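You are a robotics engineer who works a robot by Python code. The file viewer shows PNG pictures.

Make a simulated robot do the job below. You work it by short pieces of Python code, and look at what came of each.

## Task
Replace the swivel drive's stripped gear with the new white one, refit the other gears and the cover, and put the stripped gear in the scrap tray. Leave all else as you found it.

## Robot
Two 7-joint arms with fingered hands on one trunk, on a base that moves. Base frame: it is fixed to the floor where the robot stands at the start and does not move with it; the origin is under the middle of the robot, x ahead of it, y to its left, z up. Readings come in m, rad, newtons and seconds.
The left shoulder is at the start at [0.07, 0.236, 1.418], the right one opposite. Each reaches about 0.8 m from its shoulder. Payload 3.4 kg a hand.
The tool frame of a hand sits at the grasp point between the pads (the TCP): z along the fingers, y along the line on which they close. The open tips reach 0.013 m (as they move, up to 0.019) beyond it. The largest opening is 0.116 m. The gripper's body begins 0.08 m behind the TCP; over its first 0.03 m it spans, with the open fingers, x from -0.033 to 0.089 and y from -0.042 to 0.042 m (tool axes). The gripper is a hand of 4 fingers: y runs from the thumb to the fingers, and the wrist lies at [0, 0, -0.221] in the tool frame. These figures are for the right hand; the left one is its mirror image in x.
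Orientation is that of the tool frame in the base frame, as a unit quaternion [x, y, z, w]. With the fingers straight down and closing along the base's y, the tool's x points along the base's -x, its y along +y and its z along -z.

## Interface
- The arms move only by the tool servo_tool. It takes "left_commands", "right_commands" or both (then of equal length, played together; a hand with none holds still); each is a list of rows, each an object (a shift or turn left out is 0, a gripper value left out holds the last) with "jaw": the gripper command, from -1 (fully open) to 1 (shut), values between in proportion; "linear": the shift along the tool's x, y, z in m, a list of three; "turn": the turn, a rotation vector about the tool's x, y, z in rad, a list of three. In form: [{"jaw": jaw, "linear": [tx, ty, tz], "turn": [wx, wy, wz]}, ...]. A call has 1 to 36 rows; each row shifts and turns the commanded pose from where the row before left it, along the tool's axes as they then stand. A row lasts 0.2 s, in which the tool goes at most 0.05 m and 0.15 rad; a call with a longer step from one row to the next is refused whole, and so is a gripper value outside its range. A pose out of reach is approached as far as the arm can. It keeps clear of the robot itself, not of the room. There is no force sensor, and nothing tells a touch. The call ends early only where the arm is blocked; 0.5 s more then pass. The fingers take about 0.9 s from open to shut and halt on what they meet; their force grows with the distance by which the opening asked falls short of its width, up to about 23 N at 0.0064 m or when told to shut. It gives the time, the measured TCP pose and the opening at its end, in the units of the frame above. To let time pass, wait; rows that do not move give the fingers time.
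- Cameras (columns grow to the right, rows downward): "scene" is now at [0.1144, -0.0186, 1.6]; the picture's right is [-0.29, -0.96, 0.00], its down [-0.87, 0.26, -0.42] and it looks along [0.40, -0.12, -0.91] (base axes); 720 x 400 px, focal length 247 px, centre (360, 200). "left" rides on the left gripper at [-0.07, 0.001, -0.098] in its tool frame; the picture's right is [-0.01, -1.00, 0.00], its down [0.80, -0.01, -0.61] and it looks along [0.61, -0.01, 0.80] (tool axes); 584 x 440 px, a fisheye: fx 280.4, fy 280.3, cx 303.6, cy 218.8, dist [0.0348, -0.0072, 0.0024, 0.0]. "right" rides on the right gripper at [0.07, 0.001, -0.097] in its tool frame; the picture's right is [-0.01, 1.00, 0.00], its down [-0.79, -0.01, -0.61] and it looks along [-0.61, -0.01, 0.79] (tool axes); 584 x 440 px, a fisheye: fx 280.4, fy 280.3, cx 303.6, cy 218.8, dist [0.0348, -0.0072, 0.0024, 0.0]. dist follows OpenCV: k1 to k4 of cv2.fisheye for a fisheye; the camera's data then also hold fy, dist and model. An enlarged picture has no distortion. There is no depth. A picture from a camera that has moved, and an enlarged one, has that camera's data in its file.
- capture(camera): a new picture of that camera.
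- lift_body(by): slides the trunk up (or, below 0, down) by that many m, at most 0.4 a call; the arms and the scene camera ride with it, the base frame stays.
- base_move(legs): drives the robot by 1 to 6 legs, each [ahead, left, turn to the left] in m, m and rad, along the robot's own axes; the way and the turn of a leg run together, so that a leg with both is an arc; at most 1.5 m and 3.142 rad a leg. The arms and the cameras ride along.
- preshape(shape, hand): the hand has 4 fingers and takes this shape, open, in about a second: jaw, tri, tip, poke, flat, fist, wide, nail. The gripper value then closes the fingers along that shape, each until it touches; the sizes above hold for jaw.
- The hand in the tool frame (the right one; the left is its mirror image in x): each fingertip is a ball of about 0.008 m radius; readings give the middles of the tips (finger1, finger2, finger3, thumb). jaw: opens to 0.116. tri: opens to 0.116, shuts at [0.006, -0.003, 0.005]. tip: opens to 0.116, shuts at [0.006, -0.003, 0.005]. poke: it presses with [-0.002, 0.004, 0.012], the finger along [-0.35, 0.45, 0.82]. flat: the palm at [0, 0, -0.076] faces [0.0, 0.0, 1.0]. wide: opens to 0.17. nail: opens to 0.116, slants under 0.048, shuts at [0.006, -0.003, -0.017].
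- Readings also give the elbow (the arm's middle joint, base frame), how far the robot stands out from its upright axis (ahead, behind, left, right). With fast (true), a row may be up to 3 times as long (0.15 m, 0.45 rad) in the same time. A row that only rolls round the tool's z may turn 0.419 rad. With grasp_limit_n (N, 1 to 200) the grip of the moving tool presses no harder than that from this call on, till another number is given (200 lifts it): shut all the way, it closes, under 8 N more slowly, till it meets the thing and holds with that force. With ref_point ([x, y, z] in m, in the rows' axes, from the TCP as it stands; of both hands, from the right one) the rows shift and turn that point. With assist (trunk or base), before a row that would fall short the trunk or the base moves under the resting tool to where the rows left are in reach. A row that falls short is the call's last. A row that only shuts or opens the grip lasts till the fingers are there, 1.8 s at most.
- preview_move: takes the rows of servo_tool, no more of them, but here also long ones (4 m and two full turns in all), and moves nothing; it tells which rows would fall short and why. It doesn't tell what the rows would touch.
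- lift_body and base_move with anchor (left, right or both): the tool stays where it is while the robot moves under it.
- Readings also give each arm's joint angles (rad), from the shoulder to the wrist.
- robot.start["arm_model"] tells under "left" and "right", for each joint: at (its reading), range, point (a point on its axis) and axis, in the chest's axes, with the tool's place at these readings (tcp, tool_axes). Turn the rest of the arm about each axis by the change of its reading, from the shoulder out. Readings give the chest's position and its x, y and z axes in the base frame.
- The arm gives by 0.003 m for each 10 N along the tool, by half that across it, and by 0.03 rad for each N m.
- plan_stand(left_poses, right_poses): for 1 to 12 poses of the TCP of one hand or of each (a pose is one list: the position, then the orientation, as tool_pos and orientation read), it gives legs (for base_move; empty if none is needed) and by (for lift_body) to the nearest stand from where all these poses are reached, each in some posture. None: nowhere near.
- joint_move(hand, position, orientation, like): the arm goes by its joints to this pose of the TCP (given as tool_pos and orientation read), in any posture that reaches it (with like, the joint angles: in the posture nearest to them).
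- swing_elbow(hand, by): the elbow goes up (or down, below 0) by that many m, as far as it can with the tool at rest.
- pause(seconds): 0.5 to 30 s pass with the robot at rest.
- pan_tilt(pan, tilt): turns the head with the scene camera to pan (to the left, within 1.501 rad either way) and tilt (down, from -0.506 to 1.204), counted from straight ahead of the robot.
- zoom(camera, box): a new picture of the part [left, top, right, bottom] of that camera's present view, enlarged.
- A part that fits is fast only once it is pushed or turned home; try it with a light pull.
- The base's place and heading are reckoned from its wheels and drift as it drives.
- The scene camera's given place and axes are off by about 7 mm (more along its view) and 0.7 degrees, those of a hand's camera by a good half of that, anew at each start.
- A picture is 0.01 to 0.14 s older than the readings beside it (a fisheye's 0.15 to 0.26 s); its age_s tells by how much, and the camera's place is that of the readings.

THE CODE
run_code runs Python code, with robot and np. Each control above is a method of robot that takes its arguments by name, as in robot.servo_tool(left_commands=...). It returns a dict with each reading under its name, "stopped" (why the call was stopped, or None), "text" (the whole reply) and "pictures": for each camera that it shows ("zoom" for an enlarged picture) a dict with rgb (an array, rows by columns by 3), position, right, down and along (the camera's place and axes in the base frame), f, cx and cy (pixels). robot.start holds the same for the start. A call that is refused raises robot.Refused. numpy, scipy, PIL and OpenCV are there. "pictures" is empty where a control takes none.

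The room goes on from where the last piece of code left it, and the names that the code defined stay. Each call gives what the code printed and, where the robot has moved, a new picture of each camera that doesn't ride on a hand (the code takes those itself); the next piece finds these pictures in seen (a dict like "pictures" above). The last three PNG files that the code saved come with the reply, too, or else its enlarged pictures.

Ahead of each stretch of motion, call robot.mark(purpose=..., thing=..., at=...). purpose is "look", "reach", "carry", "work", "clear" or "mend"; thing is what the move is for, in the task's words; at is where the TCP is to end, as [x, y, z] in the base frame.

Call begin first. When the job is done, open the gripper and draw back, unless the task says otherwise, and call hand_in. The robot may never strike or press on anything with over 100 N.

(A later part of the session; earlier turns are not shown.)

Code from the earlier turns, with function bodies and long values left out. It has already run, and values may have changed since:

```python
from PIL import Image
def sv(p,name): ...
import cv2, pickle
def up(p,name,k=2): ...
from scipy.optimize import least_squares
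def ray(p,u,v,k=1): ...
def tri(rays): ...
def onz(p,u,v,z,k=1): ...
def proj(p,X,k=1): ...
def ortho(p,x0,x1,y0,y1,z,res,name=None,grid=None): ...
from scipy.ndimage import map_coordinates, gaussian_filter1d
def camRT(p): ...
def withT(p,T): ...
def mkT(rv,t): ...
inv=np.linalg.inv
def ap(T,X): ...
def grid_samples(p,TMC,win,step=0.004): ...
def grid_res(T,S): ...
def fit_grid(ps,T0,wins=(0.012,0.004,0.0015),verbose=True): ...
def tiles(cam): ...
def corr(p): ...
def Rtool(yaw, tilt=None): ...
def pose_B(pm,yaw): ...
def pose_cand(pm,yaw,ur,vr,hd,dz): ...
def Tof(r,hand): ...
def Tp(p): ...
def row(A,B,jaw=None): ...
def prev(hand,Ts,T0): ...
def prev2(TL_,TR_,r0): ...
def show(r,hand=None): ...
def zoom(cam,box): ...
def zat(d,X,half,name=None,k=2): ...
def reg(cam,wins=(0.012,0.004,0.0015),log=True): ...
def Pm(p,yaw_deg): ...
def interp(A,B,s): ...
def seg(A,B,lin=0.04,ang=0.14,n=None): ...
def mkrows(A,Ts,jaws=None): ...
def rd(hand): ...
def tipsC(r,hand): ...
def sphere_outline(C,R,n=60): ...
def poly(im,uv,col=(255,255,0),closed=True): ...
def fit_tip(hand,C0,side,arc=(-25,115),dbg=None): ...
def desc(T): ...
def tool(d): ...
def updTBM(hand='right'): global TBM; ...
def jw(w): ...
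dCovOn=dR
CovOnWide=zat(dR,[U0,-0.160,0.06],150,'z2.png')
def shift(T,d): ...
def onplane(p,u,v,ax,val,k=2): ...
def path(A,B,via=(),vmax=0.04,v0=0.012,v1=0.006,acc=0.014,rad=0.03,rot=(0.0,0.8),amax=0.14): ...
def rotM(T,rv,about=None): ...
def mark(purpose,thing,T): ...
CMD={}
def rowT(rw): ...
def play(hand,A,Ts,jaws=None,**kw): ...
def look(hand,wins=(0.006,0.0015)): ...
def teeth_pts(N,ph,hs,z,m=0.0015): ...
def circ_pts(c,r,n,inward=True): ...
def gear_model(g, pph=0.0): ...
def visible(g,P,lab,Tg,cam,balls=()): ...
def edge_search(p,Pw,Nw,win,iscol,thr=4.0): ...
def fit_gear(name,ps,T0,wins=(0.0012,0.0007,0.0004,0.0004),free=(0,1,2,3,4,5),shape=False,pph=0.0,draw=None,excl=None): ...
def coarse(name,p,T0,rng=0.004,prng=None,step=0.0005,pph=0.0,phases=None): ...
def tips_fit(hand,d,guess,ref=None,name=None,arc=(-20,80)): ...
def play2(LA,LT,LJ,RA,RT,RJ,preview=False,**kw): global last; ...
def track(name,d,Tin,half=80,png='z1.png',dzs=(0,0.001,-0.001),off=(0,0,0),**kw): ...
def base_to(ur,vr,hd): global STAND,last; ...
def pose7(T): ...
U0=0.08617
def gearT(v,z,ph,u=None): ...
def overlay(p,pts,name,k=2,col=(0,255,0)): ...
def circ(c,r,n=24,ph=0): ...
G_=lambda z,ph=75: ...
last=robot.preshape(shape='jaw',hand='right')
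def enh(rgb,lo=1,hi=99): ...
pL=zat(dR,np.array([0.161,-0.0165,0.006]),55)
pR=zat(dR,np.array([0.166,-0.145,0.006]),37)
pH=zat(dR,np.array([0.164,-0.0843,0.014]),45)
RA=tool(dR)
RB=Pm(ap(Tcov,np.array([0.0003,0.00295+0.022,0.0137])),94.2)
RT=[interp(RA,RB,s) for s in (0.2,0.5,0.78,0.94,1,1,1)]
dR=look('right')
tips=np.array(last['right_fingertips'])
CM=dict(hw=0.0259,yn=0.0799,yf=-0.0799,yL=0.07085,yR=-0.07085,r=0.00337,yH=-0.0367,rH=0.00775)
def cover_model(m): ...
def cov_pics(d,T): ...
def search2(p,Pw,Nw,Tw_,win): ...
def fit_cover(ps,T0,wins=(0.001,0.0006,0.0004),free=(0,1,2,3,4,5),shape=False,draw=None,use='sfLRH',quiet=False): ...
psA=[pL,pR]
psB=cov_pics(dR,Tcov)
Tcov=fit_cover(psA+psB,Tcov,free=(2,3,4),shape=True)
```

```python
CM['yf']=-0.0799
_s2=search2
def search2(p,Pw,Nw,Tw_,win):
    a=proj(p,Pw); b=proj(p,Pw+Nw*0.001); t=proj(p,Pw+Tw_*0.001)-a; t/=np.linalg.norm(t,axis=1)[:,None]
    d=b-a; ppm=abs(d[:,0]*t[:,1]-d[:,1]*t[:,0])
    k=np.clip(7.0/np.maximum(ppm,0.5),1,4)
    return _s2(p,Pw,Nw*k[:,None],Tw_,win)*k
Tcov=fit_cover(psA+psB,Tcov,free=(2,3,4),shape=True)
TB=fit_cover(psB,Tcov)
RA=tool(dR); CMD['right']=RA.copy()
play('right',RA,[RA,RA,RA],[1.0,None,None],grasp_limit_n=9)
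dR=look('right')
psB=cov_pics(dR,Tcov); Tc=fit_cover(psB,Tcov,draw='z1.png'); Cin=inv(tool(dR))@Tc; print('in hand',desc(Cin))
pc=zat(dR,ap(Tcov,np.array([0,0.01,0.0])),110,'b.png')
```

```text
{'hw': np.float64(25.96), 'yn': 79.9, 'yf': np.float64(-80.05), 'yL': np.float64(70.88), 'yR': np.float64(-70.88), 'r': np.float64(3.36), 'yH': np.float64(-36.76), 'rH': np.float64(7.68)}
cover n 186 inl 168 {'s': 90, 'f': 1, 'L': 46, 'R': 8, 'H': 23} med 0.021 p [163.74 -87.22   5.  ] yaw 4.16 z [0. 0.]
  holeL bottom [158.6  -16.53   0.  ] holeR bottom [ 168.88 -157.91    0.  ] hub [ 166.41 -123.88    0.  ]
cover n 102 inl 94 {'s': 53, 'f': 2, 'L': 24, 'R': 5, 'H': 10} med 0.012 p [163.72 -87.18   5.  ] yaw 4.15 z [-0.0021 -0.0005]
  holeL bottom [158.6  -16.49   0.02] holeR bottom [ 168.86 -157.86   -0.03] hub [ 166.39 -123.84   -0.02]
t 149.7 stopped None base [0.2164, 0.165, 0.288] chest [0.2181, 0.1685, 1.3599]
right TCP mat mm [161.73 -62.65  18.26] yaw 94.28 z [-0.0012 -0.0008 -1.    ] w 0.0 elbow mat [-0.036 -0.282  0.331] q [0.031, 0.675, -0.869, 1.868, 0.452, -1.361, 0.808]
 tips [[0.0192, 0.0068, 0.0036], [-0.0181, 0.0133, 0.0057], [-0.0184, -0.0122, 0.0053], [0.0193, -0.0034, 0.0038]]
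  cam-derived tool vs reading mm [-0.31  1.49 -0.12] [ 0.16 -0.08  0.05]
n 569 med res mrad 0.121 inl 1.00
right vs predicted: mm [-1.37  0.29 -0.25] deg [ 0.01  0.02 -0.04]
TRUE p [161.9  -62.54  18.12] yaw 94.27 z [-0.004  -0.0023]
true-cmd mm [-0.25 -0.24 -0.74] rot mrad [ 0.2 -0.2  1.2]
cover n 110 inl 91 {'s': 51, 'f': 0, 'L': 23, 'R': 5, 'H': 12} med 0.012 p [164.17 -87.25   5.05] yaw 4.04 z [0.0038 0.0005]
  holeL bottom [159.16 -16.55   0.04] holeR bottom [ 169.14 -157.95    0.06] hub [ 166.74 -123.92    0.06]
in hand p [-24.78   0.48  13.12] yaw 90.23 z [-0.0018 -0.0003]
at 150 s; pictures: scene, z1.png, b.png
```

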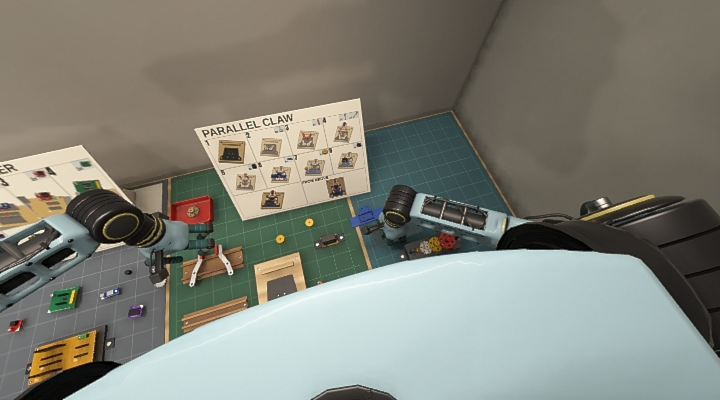

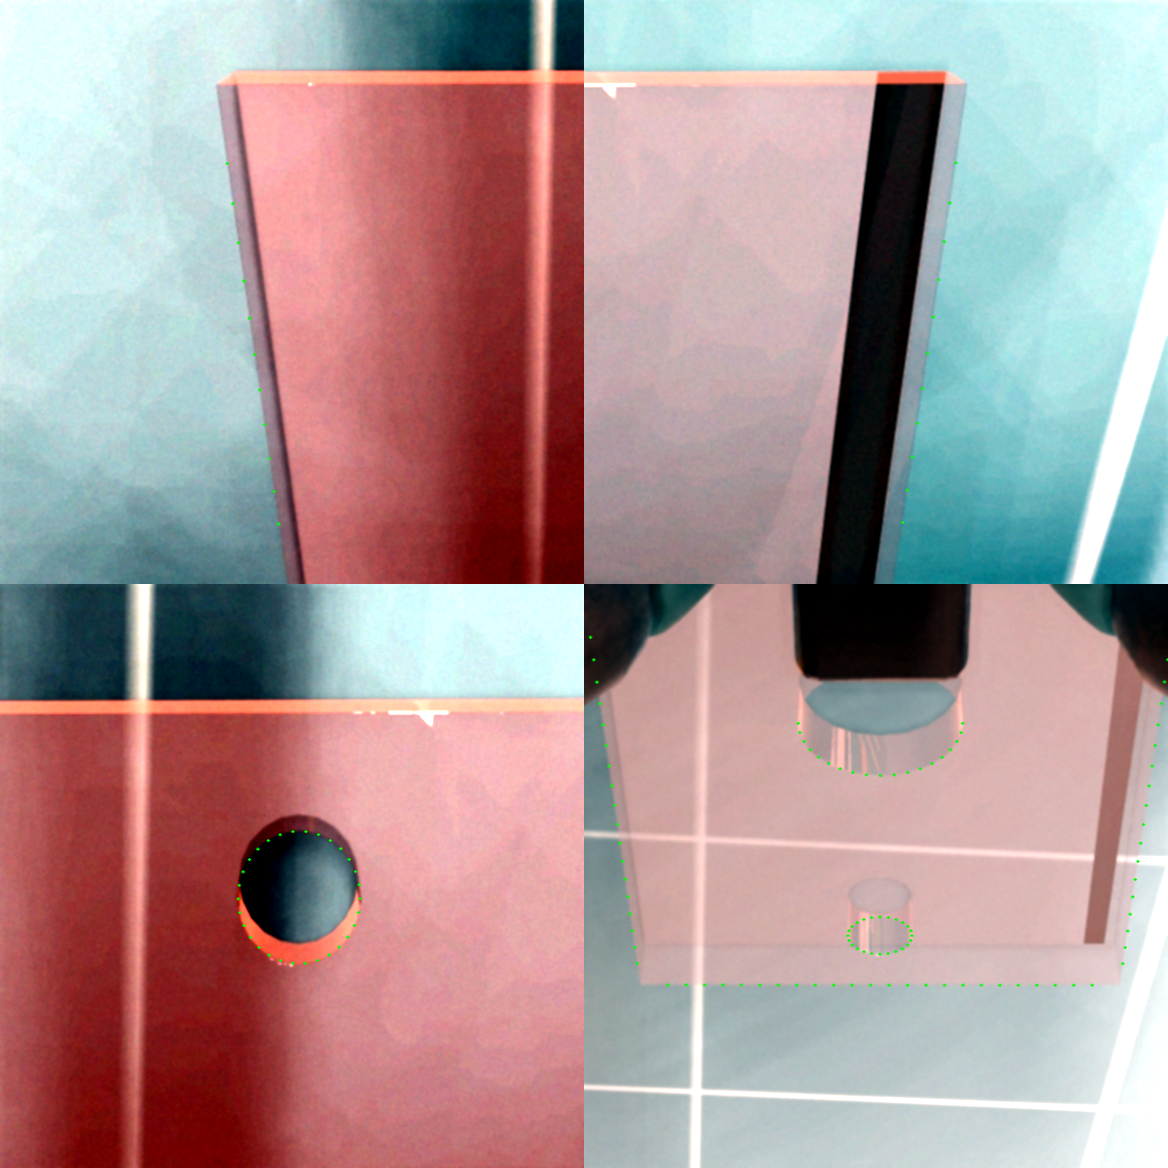

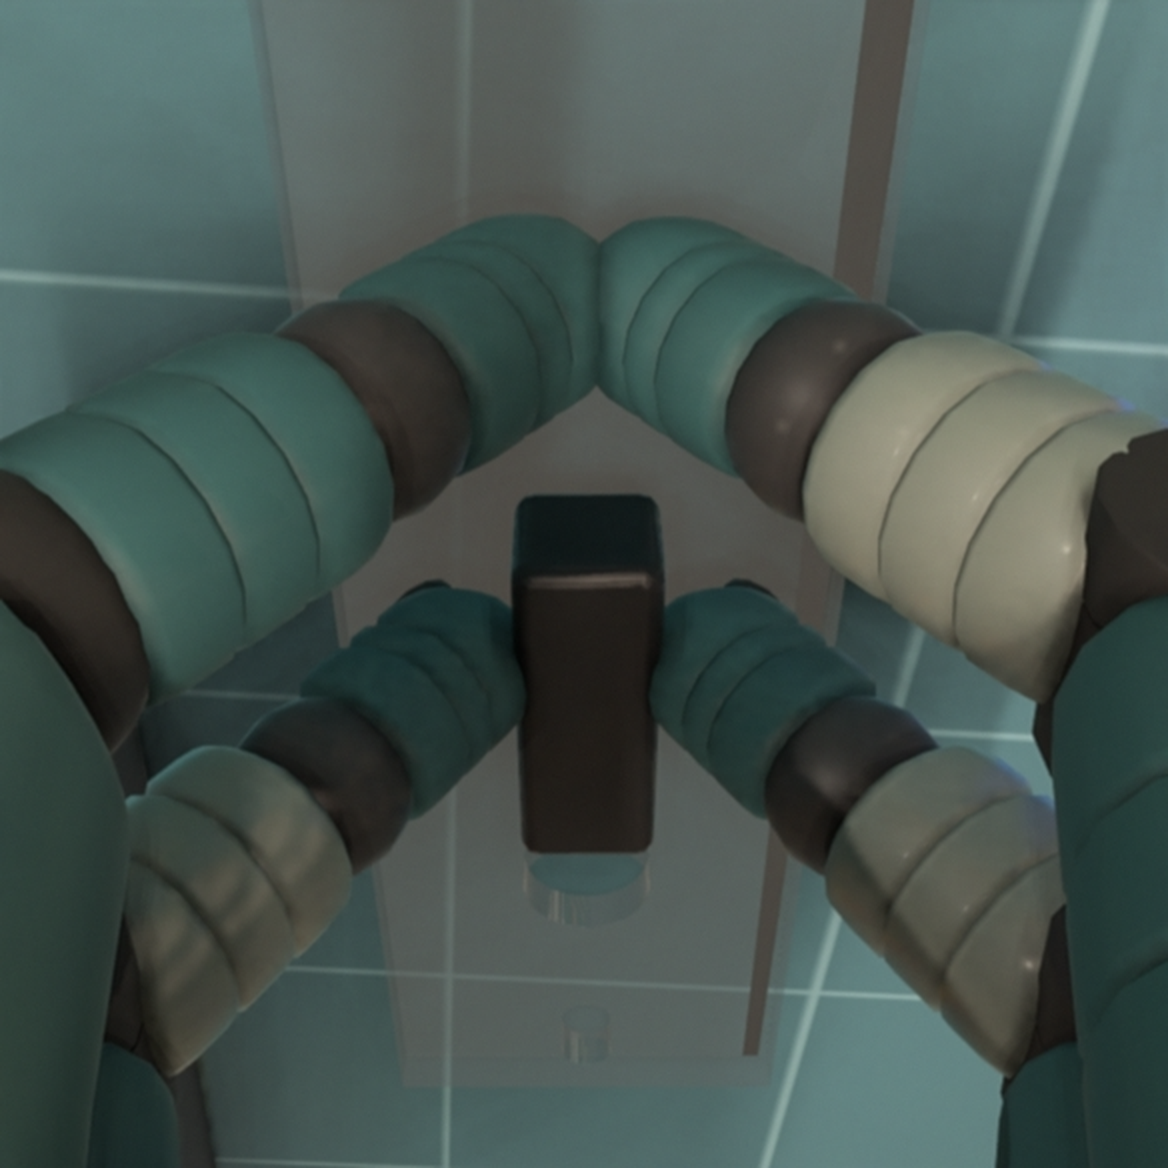

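```python
RA=tool(dR); CMD['right']=RA.copy()
mark('carry','cover',mkT([0,0,0],[U0,-0.17015,0.059])@inv(Cin))
RT=[shift(RA,[0,0,d]) for d in (0.002,0.006,0.012,0.019,0.024,0.026,0.026)]
play('right',RA,RT)
dR=look('right')
T0=tool(dR)@Cin
psB=cov_pics(dR,T0); Tc=fit_cover(psB,T0,wins=(0.002,0.001,0.0006,0.0004),draw='z1.png'); Cin=inv(tool(dR))@Tc; print('in hand',desc(Cin))
up(dR['p'],'a.png',2)
```

```text
t 151.3 stopped None base [0.2164, 0.165, 0.288] chest [0.2181, 0.1684, 1.3599]
right TCP mat mm [161.31 -62.64  44.56] yaw 94.28 z [-0.0012 -0.0008 -1.    ] w 0.0 elbow mat [-0.034 -0.287  0.337] q [0.03, 0.709, -0.846, 1.963, 0.476, -1.429, 0.827]
 tips [[0.0192, 0.0068, 0.0036], [-0.0181, 0.0133, 0.0057], [-0.0184, -0.0122, 0.0053], [0.0193, -0.0034, 0.0038]]
  cam-derived tool vs reading mm [-0.03  2.28 -0.45] [ 0.03 -0.11  0.03]
n 769 med res mrad 0.118 inl 1.00
right vs predicted: mm [-1.52 -0.09 -2.43] deg [ 0.07 -0.04 -0.05]
TRUE p [161.98 -62.49  42.5 ] yaw 94.27 z [-0.0027 -0.0017]
true-cmd mm [ 0.08  0.05 -1.62] rot mrad [ 0.6 -1.3  0. ]
cover n 95 inl 66 {'s': 28, 'f': 0, 'L': 30, 'R': 5, 'H': 3} med 0.031 p [164.11 -87.02  26.78] yaw 4.12 z [0.0069 0.0191]
  holeL bottom [158.97 -16.43  20.47] holeR bottom [ 169.17 -157.79   23.1 ] hub [ 166.72 -123.77   22.47]
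in hand p [-24.59   0.34  15.75] yaw 90.15 z [0.0171 0.0055]
at 151 s; pictures: scene, z1.png, a.png
```

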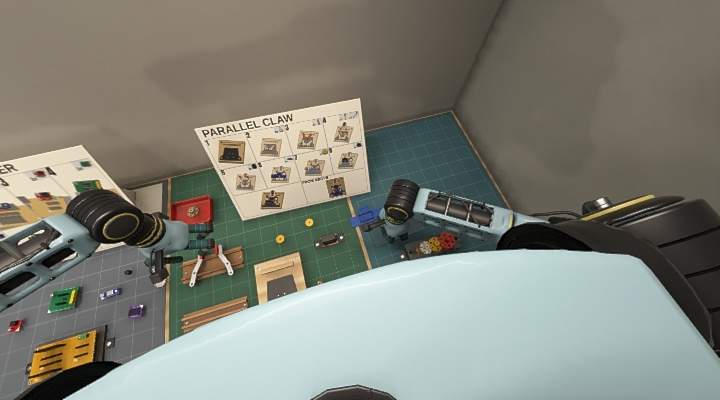

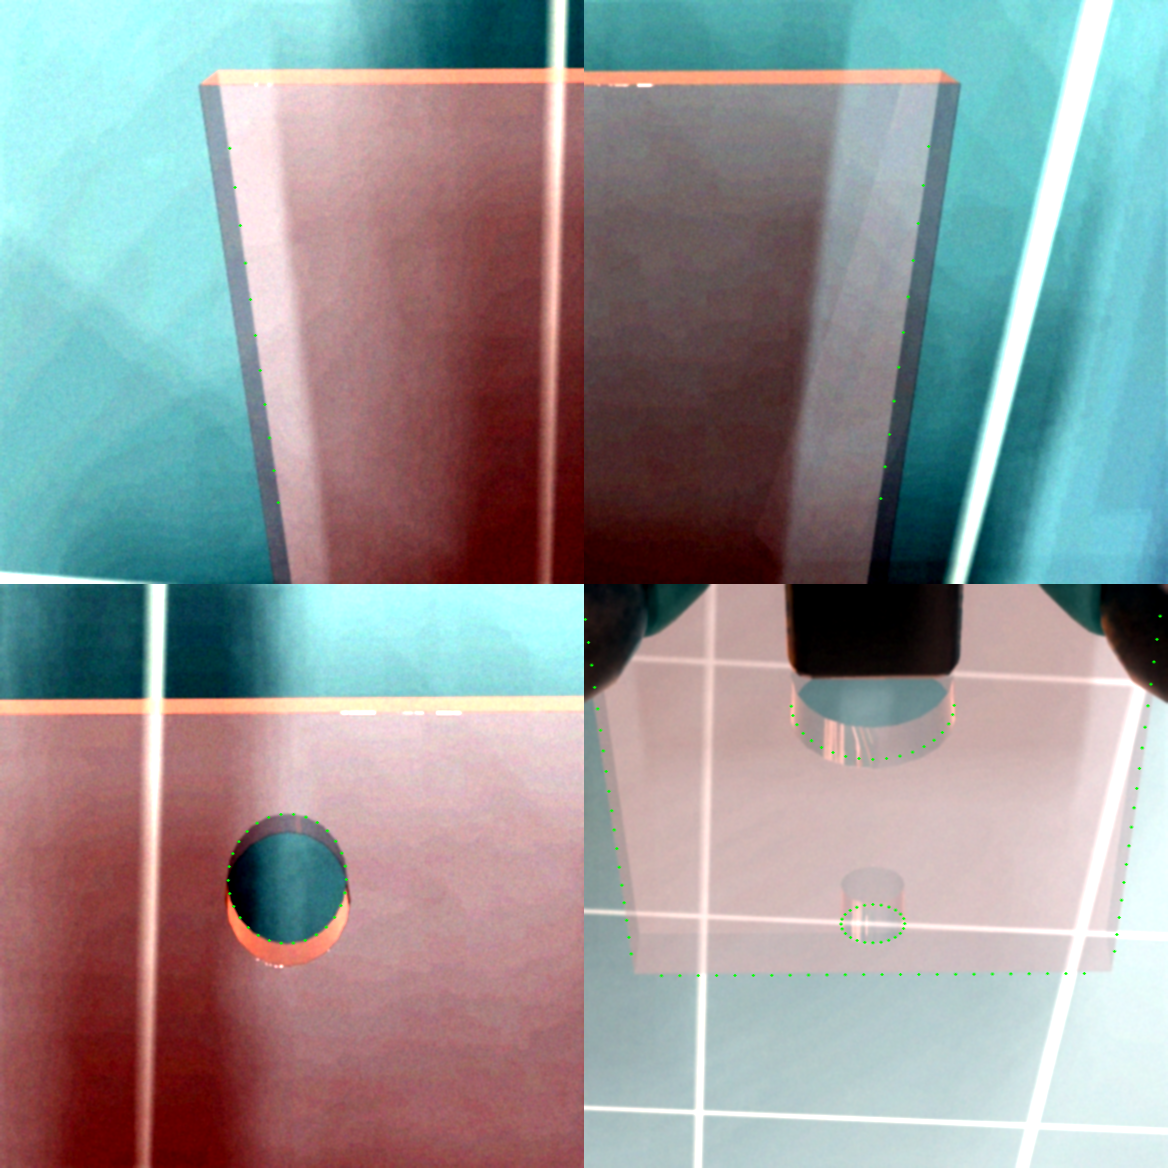

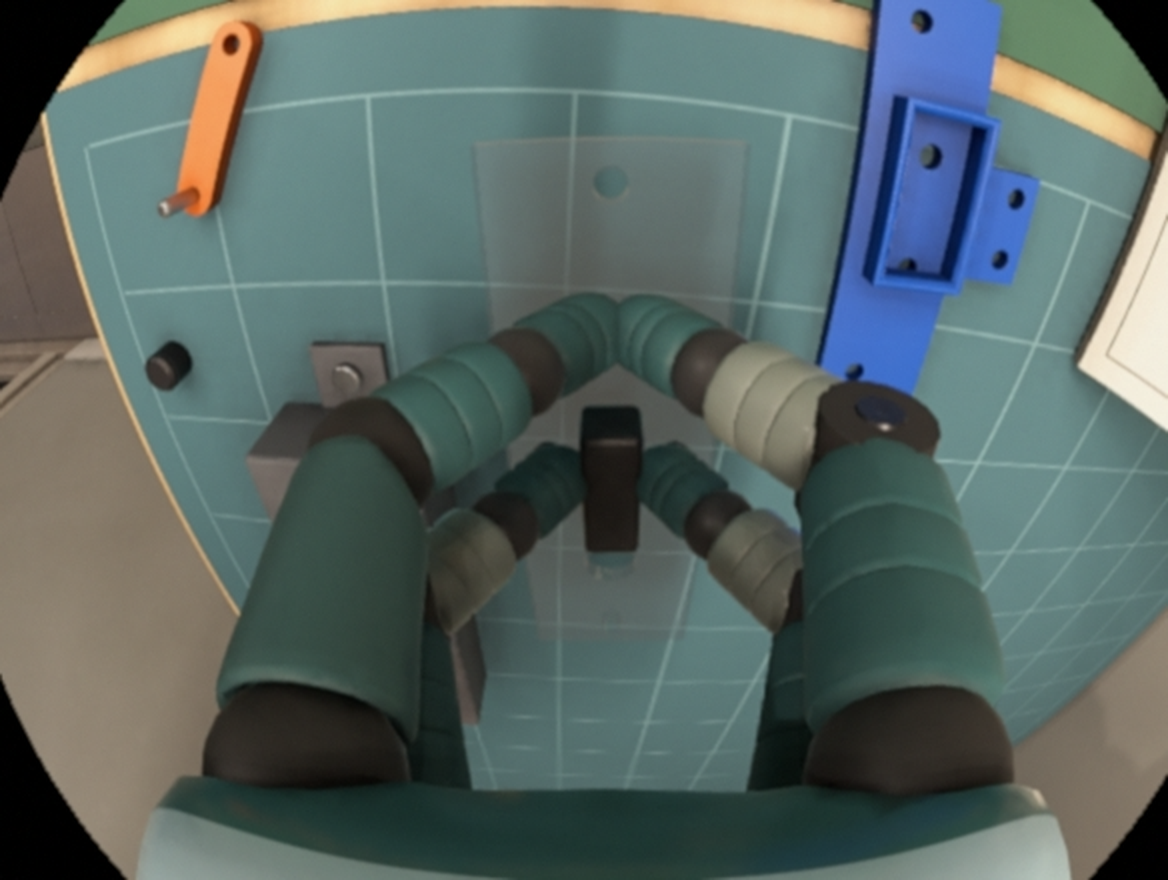

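```python
def cover_model(m):
    P=[];N=[];L=[]
    def add(p,n,l): P.append(p);N.append(n);L.append(l)
    for y in np.arange(0.056,0.079,0.002):
        for z in (0,-0.005): add([m['hw'],y,z],[1,0,0],'s'); add([-m['hw'],y,z],[-1,0,0],'s')
    for y in np.arange(-0.078,-0.024,0.003): add([m['hw'],y,0],[1,0,0],'t'); add([-m['hw'],y,0],[-1,0,0],'t')
    for x in np.arange(-0.023,0.0231,0.002): add([x,m['yf'],0],[0,-1,0],'f')
    for x in np.arange(-0.023,0.0231,0.004):
        for z in (0,-0.005): add([x,-m['yf'],z],[0,1,0],'n')
    for c,r,l,aa,z in ((m['yL'],m['r'],'L',np.arange(0,360,15),0),(m['yL'],m['r'],'L',np.arange(0,360,15),-0.005),(m['yR'],m['r'],'R',np.arange(0,360,15),0),(m['yH'],m['rH'],'H',np.arange(180,361,10),0)):
        for a in np.radians(aa): add([r*np.cos(a),c+r*np.sin(a),z],[np.cos(a),np.sin(a),0],l)
    return np.array(P),np.array(N,float),np.array(L)
def search3(p,Pw,Tw_,wpx):
    rgb=p.get('_g')
    if rgb is None: rgb=p['_g']=cv2.GaussianBlur(p['rgb'].astype(np.float32),(0,0),0.9)
    H,W=rgb.shape[:2]; a=proj(p,Pw); t=proj(p,Pw+Tw_*0.0005)-a; t/=np.linalg.norm(t,axis=1)[:,None]; n=np.c_[-t[:,1],t[:,0]]
    s=np.arange(-wpx-2,wpx+2.01,0.5); tt=np.arange(-3,3.1,1.5)
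    uv=(a[:,None,None]+s[None,:,None,None]*n[:,None,None]+tt[None,None,:,None]*t[:,None,None])
    inb=(uv[...,0].min((1,2))>1)&(uv[...,0].max((1,2))<W-1)&(uv[...,1].min((1,2))>1)&(uv[...,1].max((1,2))<H-1)
    q=uv.reshape(-1,2); c=np.stack([map_coordinates(rgb[...,k],[q[:,1]-.5,q[:,0]-.5],order=1,mode='nearest') for k in range(3)],-1).reshape(len(Pw),len(s),len(tt),3).mean(2)
    g=np.linalg.norm(c[:,4:]-c[:,:-4],axis=2)/2; s=s[2:-2]; out=np.full((len(Pw),2),np.nan)
    for i in np.where(inb)[0]:
        g_=g[i]; pk=[k for k in range(1,len(s)-1) if g_[k]>=g_[k-1] and g_[k]>g_[k+1] and g_[k]>max(0.6,0.3*g_.max())]
        if not pk: continue
        k=min(pk,key=lambda k:abs(s[k])); y0,y1,y2=g_[k-1:k+2]
        out[i]=a[i]+n[i]*(s[k]+0.25*(y0-y2)/(y0-2*y1+y2-1e-9))
    return out,n
def fit_cover1(ps,T0,wins=(8,4,2.5),free=(0,1,2,3,4,5)):
    T=T0.copy(); P,N,L=cover_model(CM)
    for w in wins:
        Pw=ap(T,P); Tw_=np.cross(T[:3,2],N@T[:3,:3].T); ob=[]
        for p in ps:
            o,n=search3(p,Pw,Tw_,w); i=np.where(np.isfinite(o[:,0]))[0]
            if len(i)>1: ob.append((p,i,o[i],n[i]))
        def mk(x):
            v=np.zeros(6); v[list(free)]=x; return T@mkT(v[:3],v[3:])
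        def f(x):
            Q=ap(mk(x),P); return np.concatenate([((proj(p,Q[i])-o)*n).sum(1) for p,i,o,n in ob])
        s=least_squares(f,np.zeros(len(free)),loss='cauchy',f_scale=max(0.4,w*0.15),x_scale=0.001); T=mk(s.x)
    Ls=np.concatenate([L[i] for p,i,o,n in ob]); inl=abs(s.fun)<0.7
    return T,int(inl.sum()),{l:int(((Ls==l)&inl).sum()) for l in 'stfnLRH'},np.median(abs(s.fun))
def fit_cover(ps,T0,draw=None,starts=None,**kw):
    best=None
    for st in (starts or [(0,0,0),(0.01,0,0),(-0.01,0,0),(0,0.005,0),(0,-0.005,0),(0,0,0.001),(0,0,-0.001)]):
        r=fit_cover1(ps,T0@mkT([st[0],0,st[1]],[0,0,st[2]]),**kw)
        if best is None or r[1]>best[1]: best=r
    T=best[0]; m=CM
    print('cover inl',best[1],best[2],'med px %.2f'%best[3],desc(T))
    print('  holeL bottom',np.round(ap(T,np.array([0,m['yL'],-0.005]))*1000,2),'holeR bottom',np.round(ap(T,np.array([0,m['yR'],-0.005]))*1000,2),'hub',np.round(ap(T,np.array([0,m['yH'],-0.005]))*1000,2))
    if draw:
        ims=[]
        for p in ps:
            im=np.ascontiguousarray(enh(p['rgb'],2,96))
            for q in proj(p,ap(T,cover_model(m)[0])): cv2.circle(im,(int(round((q[0]-.5)*16)),int(round((q[1]-.5)*16))),14,(0,255,0),-1,cv2.LINE_AA,4)
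            ims.append(np.pad(im,((0,584-im.shape[0]),(0,584-im.shape[1]),(0,0))))
        Image.fromarray(np.vstack([np.hstack([ims[2],ims[1]]),np.hstack([ims[0],ims[3]])])).save(draw)
    return T
fit_cover(psA,Tcov,starts=[(0,0,0)])
Tc=fit_cover(psB,T0,draw='z1.png'); Cin=inv(tool(dR))@Tc; print('in hand',desc(Cin))
```

```text
cover inl 123 {'s': 28, 't': 16, 'f': 24, 'n': 0, 'L': 29, 'R': 10, 'H': 16} med px 0.40 p [163.75 -87.25   5.06] yaw 4.16 z [-0.0005 -0.0008]
  holeL bottom [158.62 -16.55   0.11] holeR bottom [ 168.89 -157.93    0.01] hub [ 166.42 -123.91    0.04]
cover inl 151 {'s': 48, 't': 30, 'f': 24, 'n': 16, 'L': 7, 'R': 12, 'H': 14} med px 0.30 p [164.15 -87.23  29.32] yaw 4.12 z [ 0.0088 -0.017 ]
  holeL bottom [159.02 -16.47  25.57] holeR bottom [ 169.18 -157.83   23.07] hub [ 166.74 -123.81   23.67]
in hand p [-24.82   0.35  13.22] yaw 90.15 z [-0.0191  0.0048]
at 151 s; pictures: z1.png
```

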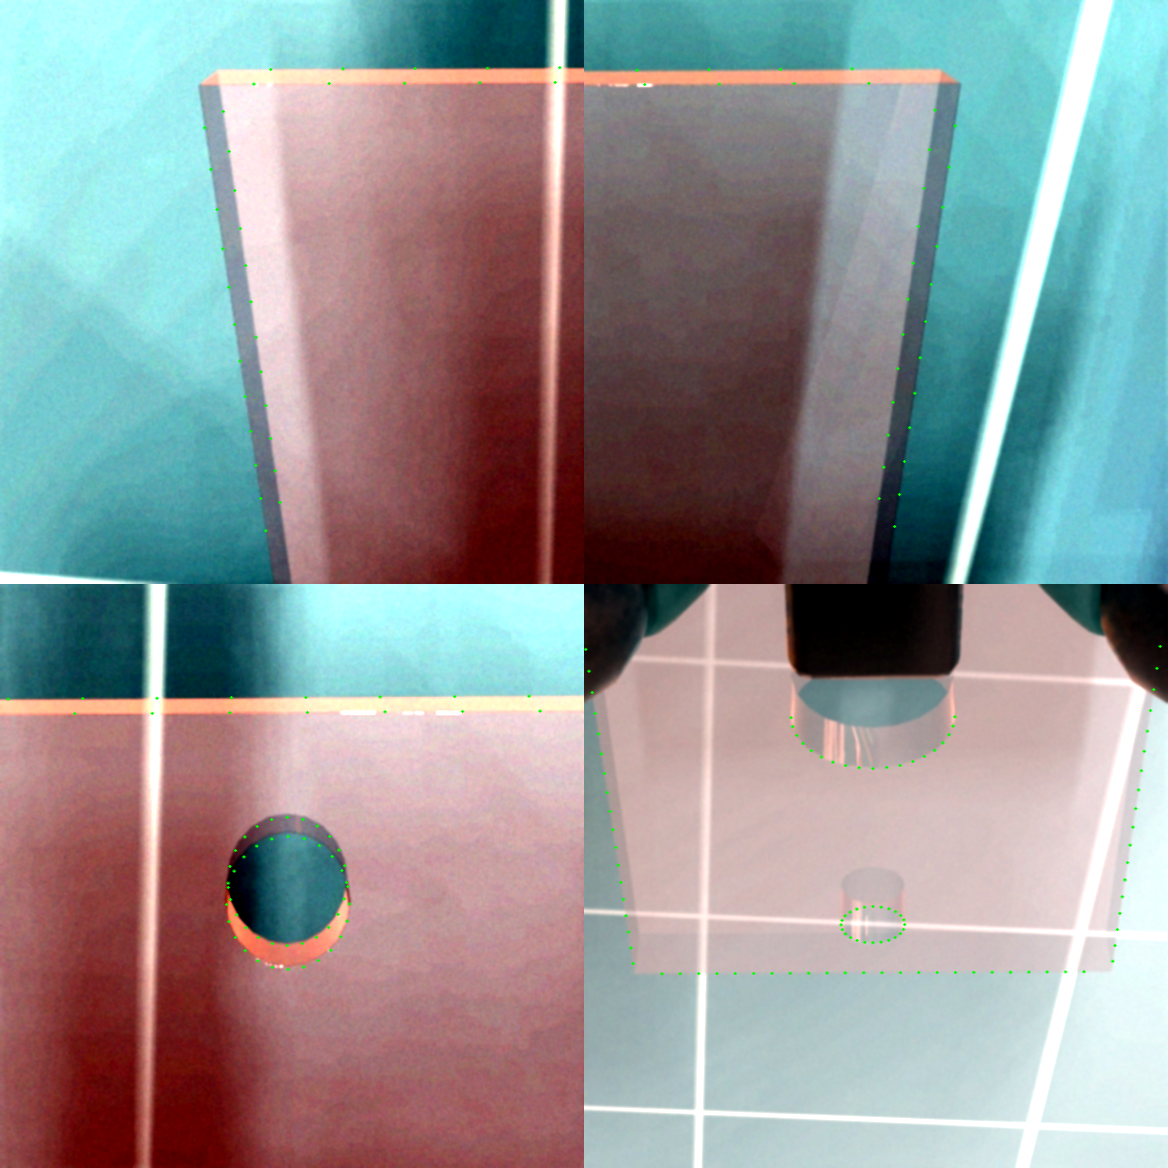

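```python
_cm=cover_model
def cover_model(m):
    P,N,L=_cm(m); P[L=='n',1]=m['yn']; return P,N,L
Tc=fit_cover(psB,Tc,starts=[(0,0,0)]); Cin=inv(tool(dR))@Tc
VC=-0.17015
def covT(z,u=U0,v=VC,yaw=0): return mkT([0,0,np.radians(yaw)],[u,v,z])
RA=tool(dR); CMD['right']=RA.copy()
RB=covT(0.078)@inv(Cin); print(desc(RB))
RT=path(RA,RB,via=[[RA[0,3],RA[1,3]-0.005,0.098],[RB[0,3]+0.004,RB[1,3]+0.004,0.101]],vmax=0.024,v0=0.006,v1=0.004,acc=0.006,rad=0.03)
print(len(RT)); print(np.round([np.r_[T[:3,3],ap(T@Cin,np.array([-0.026,-0.08,-0.005]))]*1000 for T in RT],1))
```

```text
cover inl 183 {'s': 48, 't': 30, 'f': 23, 'n': 19, 'L': 35, 'R': 12, 'H': 16} med px 0.17 p [164.13 -87.09  29.36] yaw 4.12 z [ 0.0081 -0.0165]
  holeL bottom [159.   -16.33  25.57] holeR bottom [ 169.17 -157.69   23.16] hub [ 166.72 -123.67   23.74]
p [  85.71 -145.24   90.71] yaw 90.15 z [ 0.0042 -0.0185]
10
[[ 162.   -63.    48.4  143.5 -169.1   29.2]
 [ 162.   -64.1   60.2  142.8 -170.1   41.1]
 [ 161.3  -66.4   77.8  141.1 -172.3   59. ]
 [ 151.9  -77.5   95.5  130.3 -183.2   77. ]
 [ 135.8  -94.3   99.1  112.8 -199.7   80.8]
 [ 119.1 -111.2   99.8   94.8 -216.3   81.8]
 [ 103.9 -126.7  100.2   78.4 -231.6   82.5]
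 [  92.9 -138.    98.9   67.4 -242.9   81.1]
 [  87.1 -143.9   94.2   61.5 -248.8   76.5]
 [  85.7 -145.2   90.7   60.2 -250.2   73. ]]
at 151 s; pictures: none, as the robot has not moved
```

```python
play('right',RA,RT+[RT[-1]]*3)
dR=look('right')
T0=tool(dR)@Cin
psB=cov_pics(dR,T0); Tc=fit_cover(psB,T0,draw='z1.png'); Cin=inv(tool(dR))@Tc; print('in hand',desc(Cin))
up(dR['p'],'a.png',2)
```

```text
t 153.9 stopped None base [0.2164, 0.165, 0.288] chest [0.218, 0.1678, 1.3587]
right TCP mat mm [  84.29 -146.55   90.69] yaw 90.33 z [ 0.0036 -0.0172 -0.9998] w 0.0 elbow mat [-0.075 -0.375  0.436] q [-0.323, 1.182, -0.66, 2.33, 0.543, -1.257, 1.019]
 tips [[0.0192, 0.0068, 0.0036], [-0.0181, 0.0133, 0.0057], [-0.0184, -0.0122, 0.0053], [0.0193, -0.0034, 0.0038]]
  cam-derived tool vs reading mm [ 1.44  2.28 -1.12] [-0.02 -0.1   0.04]
n 753 med res mrad 0.113 inl 1.00
right vs predicted: mm [-1.32 -0.97 -0.38] deg [-0.04 -0.03 -0.13]
TRUE p [  85.18 -146.1    91.46] yaw 90.38 z [ 0.0022 -0.0196]
true-cmd mm [-0.53 -0.87  0.74] rot mrad [-1.1  2.   4. ]
cover inl 171 {'s': 44, 't': 30, 'f': 24, 'n': 18, 'L': 33, 'R': 8, 'H': 14} med px 0.24 p [  85.74 -171.04   78.69] yaw 0.25 z [ 0.0036 -0.0027]
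  holeL bottom [  85.42 -100.15   73.88] holeR bottom [  86.03 -241.9    73.49] hub [  85.88 -207.78   73.59]
in hand p [-24.68   0.37  13.26] yaw 90.13 z [-0.0224  0.0057]
at 154 s; pictures: scene, z1.png, a.png
```

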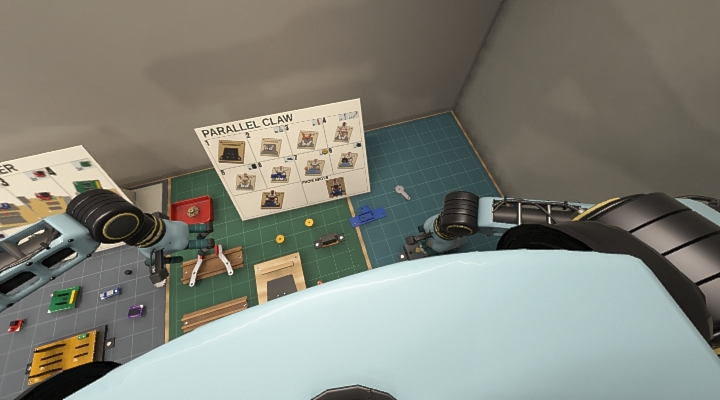

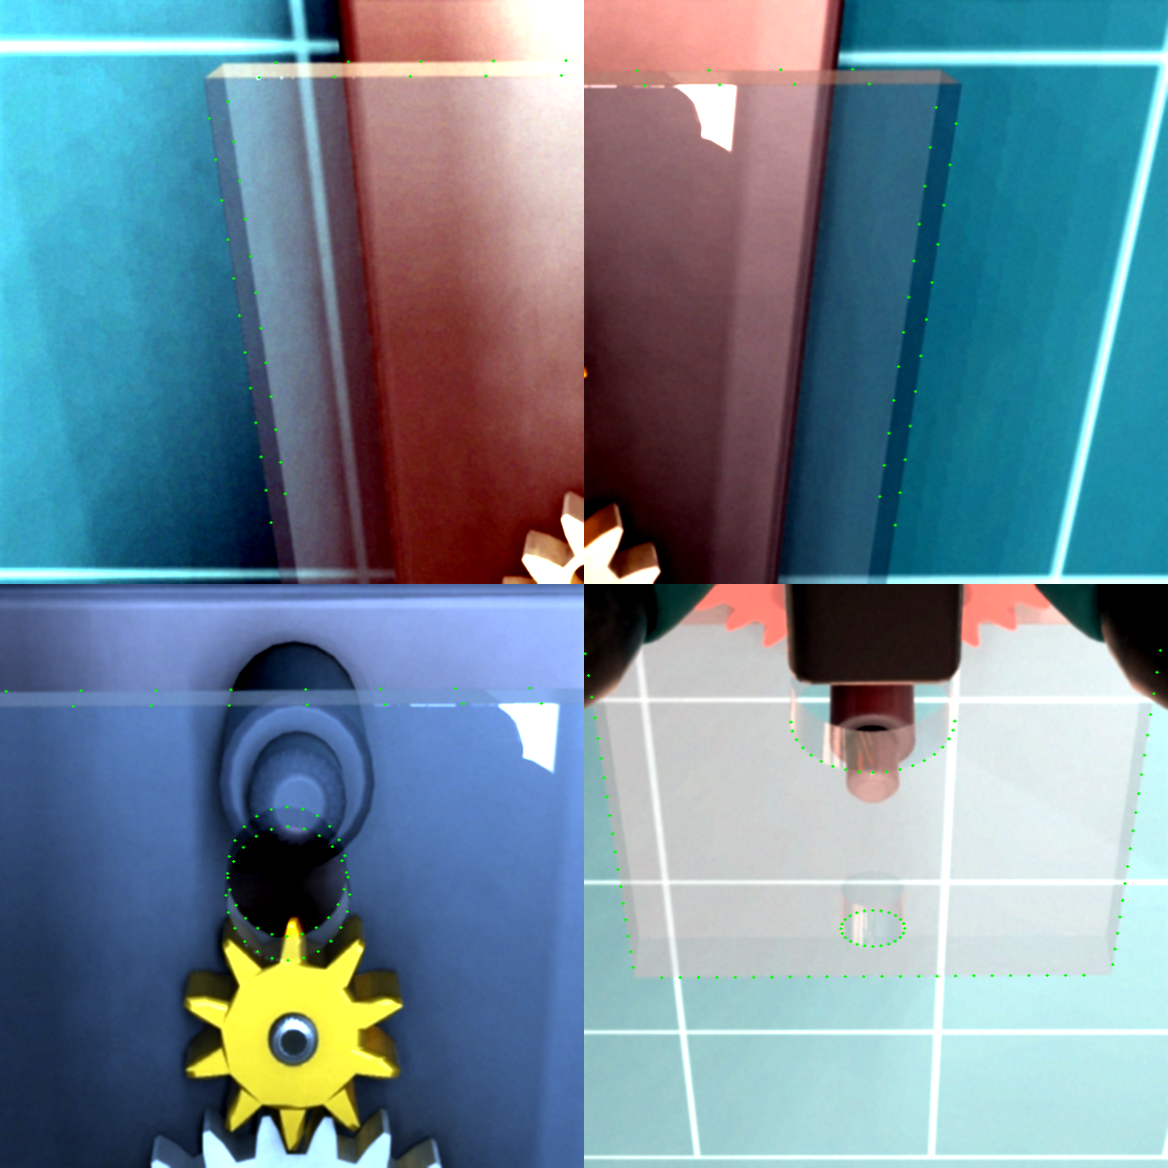

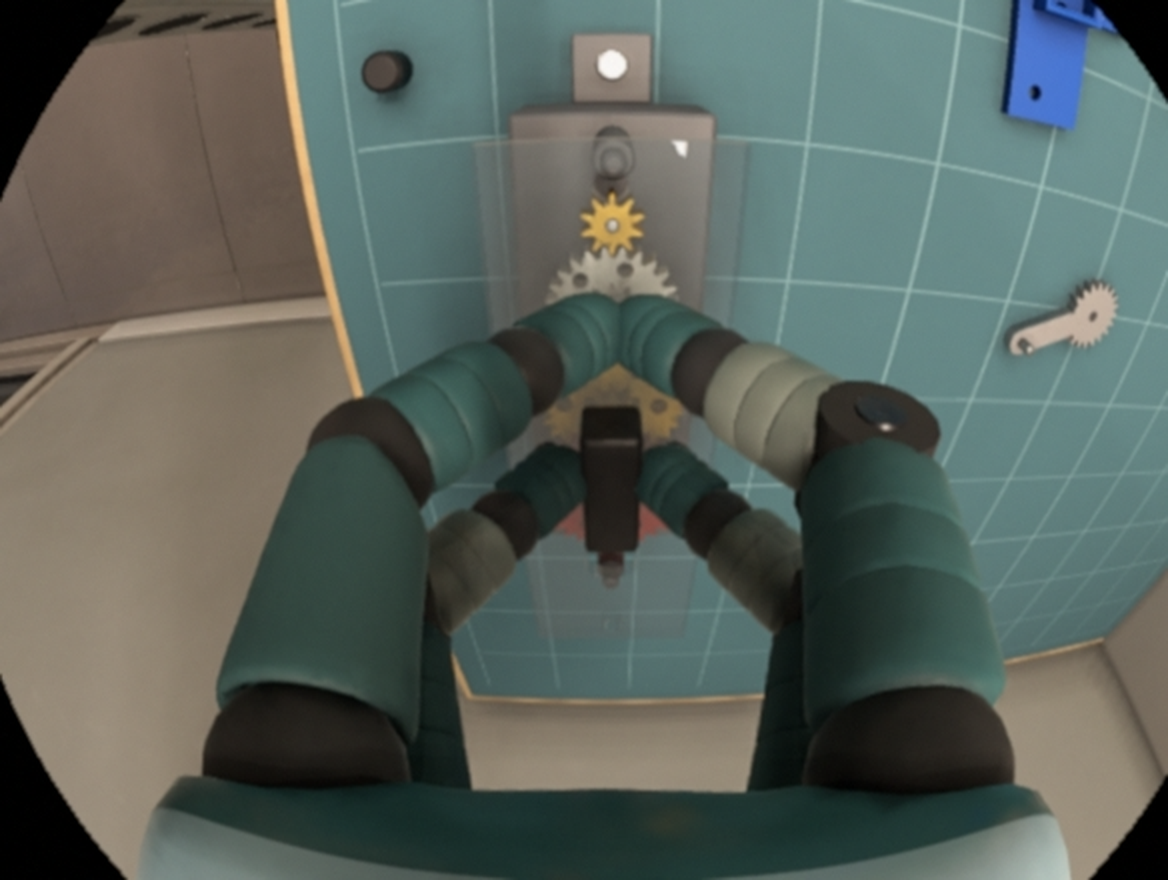

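```python
pL=psB[0]; pR=psB[3]
for z in (0.0595,0.0605,0.0615): print(z,'L',np.round(onz(pL,298,219,z,1)*1000,2),'R',np.round(onz(pR,288.5,203,z,1)*1000,2))
for z in (0.0535,0.0545): print(z,'Lsh',np.round(onz(pL,297,201,z,1)*1000,2), np.linalg.norm(onz(pL,221,201,z,1)-onz(pL,373,201,z,1)))
p1=zat(dR,np.array([U0,-0.0992,0.055]),20); p2=zat(dR,np.array([U0,-0.2411,0.057]),20)
ims=[]
for p,v in ((p1,-0.09925),(p2,-0.24105)):
    im=np.ascontiguousarray(enh(p['rgb'],1,99))
    for q in proj(p,np.vstack([circ([U0,v,0.0538],0.005),circ([U0,v,0.0538],0.003),circ([U0,v,0.0605],0.0018)])): cv2.circle(im,(int(round((q[0]-.5)*16)),int(round((q[1]-.5)*16))),14,(0,255,0),-1,cv2.LINE_AA,4)
    ims.append(im)
Image.fromarray(np.hstack(ims)).save('z1.png')
print('as found:')
pw=withT(CovOnWide,dCovOn['TC'])
for z in (0.059,0.060): Tf=fit_cover([pw],covT(z),starts=[(0,0,0)],wins=(3,2,1.5),free=(2,3,4,5))
```

```text
0.0595 L [ 86.17 -99.25  59.5 ] R [  86.12 -243.14   59.5 ]
0.0605 L [ 86.16 -99.06  60.5 ] R [  86.11 -241.81   60.5 ]
0.0615 L [ 86.15 -98.88  61.5 ] R [  86.1  -240.47   61.5 ]
0.0535 Lsh [ 86.17 -99.3   53.5 ] 0.009902609953224882
0.0545 Lsh [ 86.16 -99.12  54.5 ] 0.00982713355776185
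as found:
cover inl 135 {'s': 48, 't': 20, 'f': 24, 'n': 0, 'L': 29, 'R': 13, 'H': 1} med px 0.27 p [  86.23 -169.82   60.29] yaw 0.05 z [0. 0.]
  holeL bottom [ 86.17 -98.94  55.29] holeR bottom [  86.29 -240.69   55.29] hub [  86.26 -206.58   55.29]
cover inl 135 {'s': 48, 't': 20, 'f': 24, 'n': 0, 'L': 29, 'R': 13, 'H': 1} med px 0.26 p [  86.23 -169.82   60.29] yaw 0.05 z [0. 0.]
  holeL bottom [ 86.17 -98.95  55.29] holeR bottom [  86.29 -240.7    55.29] hub [  86.26 -206.58   55.29]
at 154 s; pictures: z1.png
```

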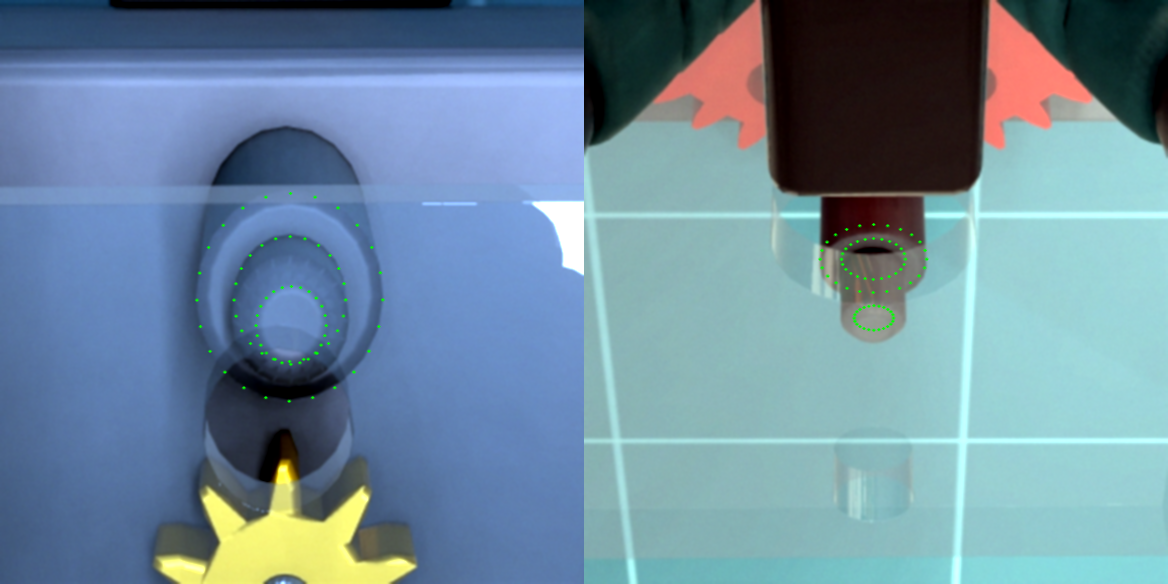

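```python
VC=-0.16985; UC=0.08615
RA=tool(dR); CMD['right']=RA.copy()
e=np.array([UC,VC,0])-ap(Tc,np.array([0,0,-0.005])); e[2]=0
yaw=np.arctan2(Tc[1,0],Tc[0,0])
Bh=rotM(shift(RA,e),[0,0,-yaw],about=[UC,VC,0])
D=Tc[2,3]-0.068
RT=[shift(Bh,[0,0,-d]) for d in (0.0015,0.003,0.0045,0.007,0.0095,D,D,D)]
play('right',RA,RT)
dR=look('right')
T0=tool(dR)@Cin
psB=cov_pics(dR,T0); Tc=fit_cover(psB,T0,draw='z1.png'); Cin=inv(tool(dR))@Tc; print('in hand',desc(Cin))
```

```text
t 155.6 stopped None base [0.2164, 0.165, 0.288] chest [0.218, 0.1678, 1.3587]
right TCP mat mm [  85.02 -145.51   81.69] yaw 89.85 z [-0.0009 -0.018  -0.9998] w 0.0 elbow mat [-0.079 -0.367  0.424] q [-0.316, 1.15, -0.672, 2.295, 0.529, -1.25, 1.011]
 tips [[0.0192, 0.0068, 0.0036], [-0.0181, 0.0133, 0.0057], [-0.0184, -0.0122, 0.0053], [0.0193, -0.0034, 0.0038]]
  cam-derived tool vs reading mm [-0.1   1.29 -0.51] [-0.12 -0.14  0.06]
n 717 med res mrad 0.114 inl 1.00
right vs predicted: mm [-0.25  0.33 -0.34] deg [ 0.07  0.   -0.09]
TRUE p [  86.06 -145.16   81.78] yaw 89.87 z [ 0.0003 -0.0193]
true-cmd mm [ 0.35 -0.23  1.01] rot mrad [ 0.3  1.8 -4.6]
cover inl 175 {'s': 43, 't': 30, 'f': 24, 'n': 21, 'L': 35, 'R': 9, 'H': 13} med px 0.28 p [  86.35 -170.1    68.97] yaw -0.27 z [ 0.0049 -0.0039]
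  holeL bottom [ 86.66 -99.21  64.24] holeR bottom [  85.99 -240.95   63.69] hub [  86.15 -206.84   63.82]
in hand p [-24.69   0.34  13.29] yaw 90.14 z [-0.0232  0.0053]
at 156 s; pictures: scene, z1.png
```

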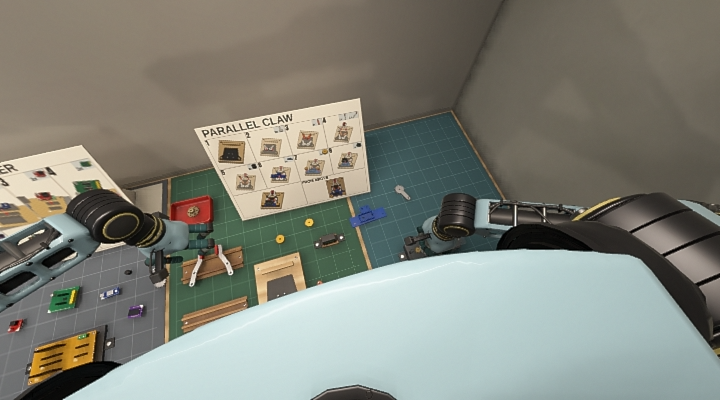

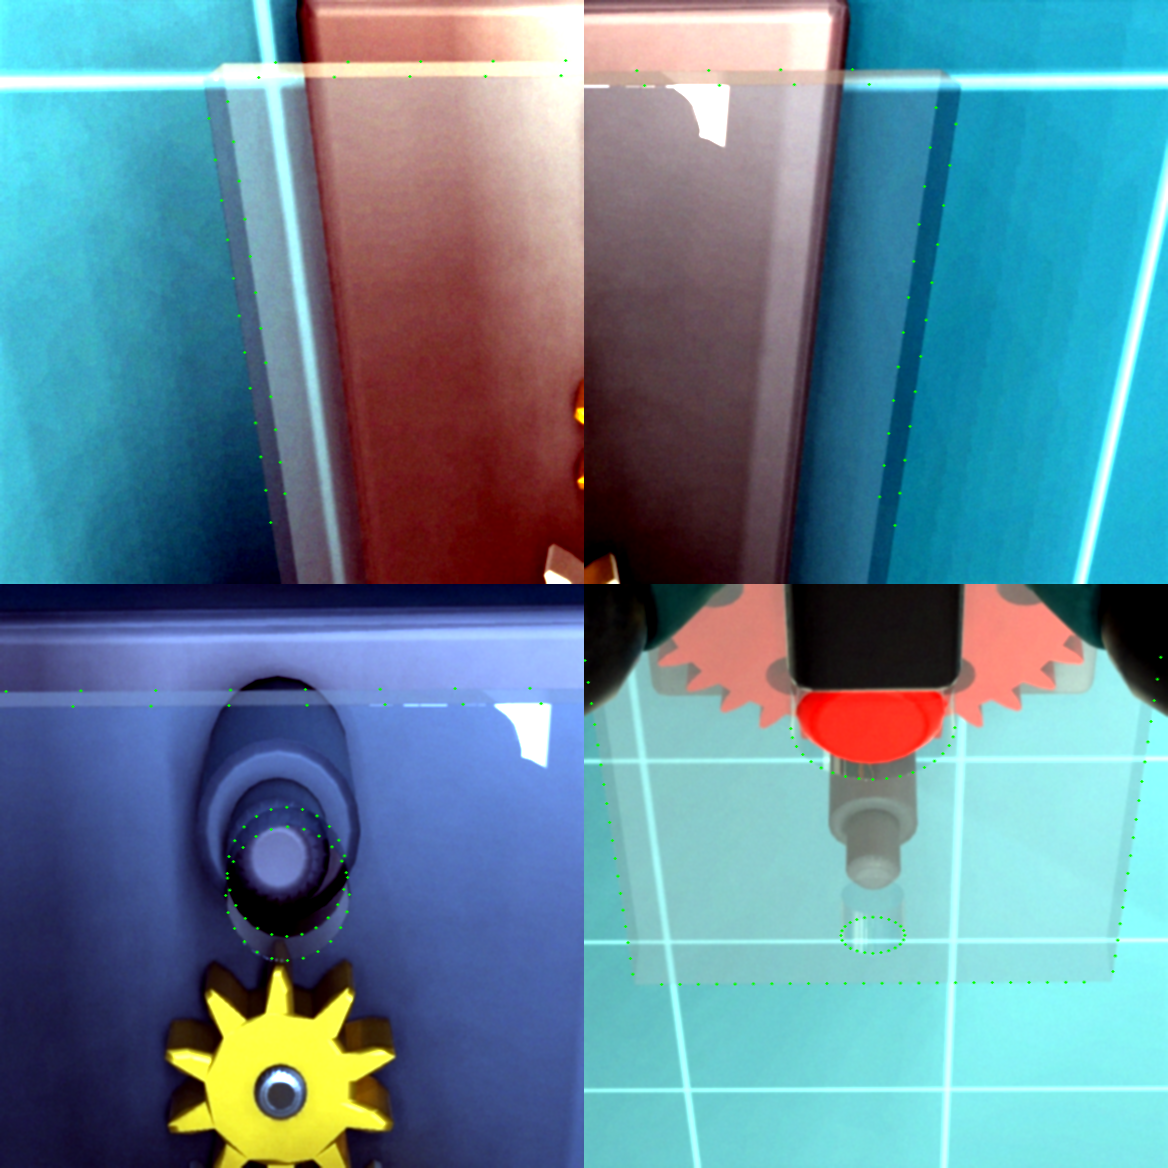

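```python
RA=tool(dR); CMD['right']=RA.copy()
e=np.array([UC,VC,0])-ap(Tc,np.array([0,0,-0.005])); e[2]=0
yaw=np.arctan2(Tc[1,0],Tc[0,0])
Bh=rotM(shift(RA,e),[0,0,-yaw*0.8],about=[UC,VC,0])
D=Tc[2,3]-0.0598
RT=[shift(Bh,[0,0,-d]) for d in (0.0008,0.0018,0.003,0.0045,0.006,0.0078,D,D,D)]
play('right',RA,RT)
dR=look('right')
T0=tool(dR)@Cin
psB=cov_pics(dR,T0); Tc=fit_cover(psB,T0,draw='z1.png'); Cin=inv(tool(dR))@Tc; print('in hand',desc(Cin))
pc=zat(dR,ap(Tc,np.array([0,-0.055,0.0])),30,'b.png')
```

```text
t 157.5 stopped None base [0.2164, 0.165, 0.288] chest [0.2178, 0.1682, 1.3587]
right TCP mat mm [  85.22 -145.56   72.29] yaw 89.92 z [ 0.0003 -0.0196 -0.9998] w 0.0 elbow mat [-0.08  -0.367  0.423] q [-0.312, 1.127, -0.684, 2.262, 0.513, -1.236, 0.998]
 tips [[0.0192, 0.0068, 0.0036], [-0.0181, 0.0133, 0.0057], [-0.0184, -0.0122, 0.0053], [0.0193, -0.0034, 0.0038]]
  cam-derived tool vs reading mm [ 0.36  1.39 -0.25] [-0.02 -0.08  0.03]
n 696 med res mrad 0.122 inl 1.00
right vs predicted: mm [-0.55 -0.34  0.21] deg [ 0.09 -0.   -0.01]
TRUE p [  86.05 -145.38   72.64] yaw 89.90 z [ 0.0005 -0.0194]
true-cmd mm [ 0.25 -0.45  0.02] rot mrad [-0.1 -0.2 -3.3]
cover inl 158 {'s': 44, 't': 30, 'f': 24, 'n': 24, 'L': 20, 'R': 10, 'H': 6} med px 0.29 p [  86.43 -170.27   59.95] yaw -0.08 z [ 0.0022 -0.0003]
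  holeL bottom [ 86.52 -99.39  54.98] holeR bottom [  86.32 -241.14   54.93] hub [  86.36 -207.03   54.94]
in hand p [-24.63   0.42  13.17] yaw 89.98 z [-0.0197  0.0027]
at 158 s; pictures: scene, z1.png, b.png
```

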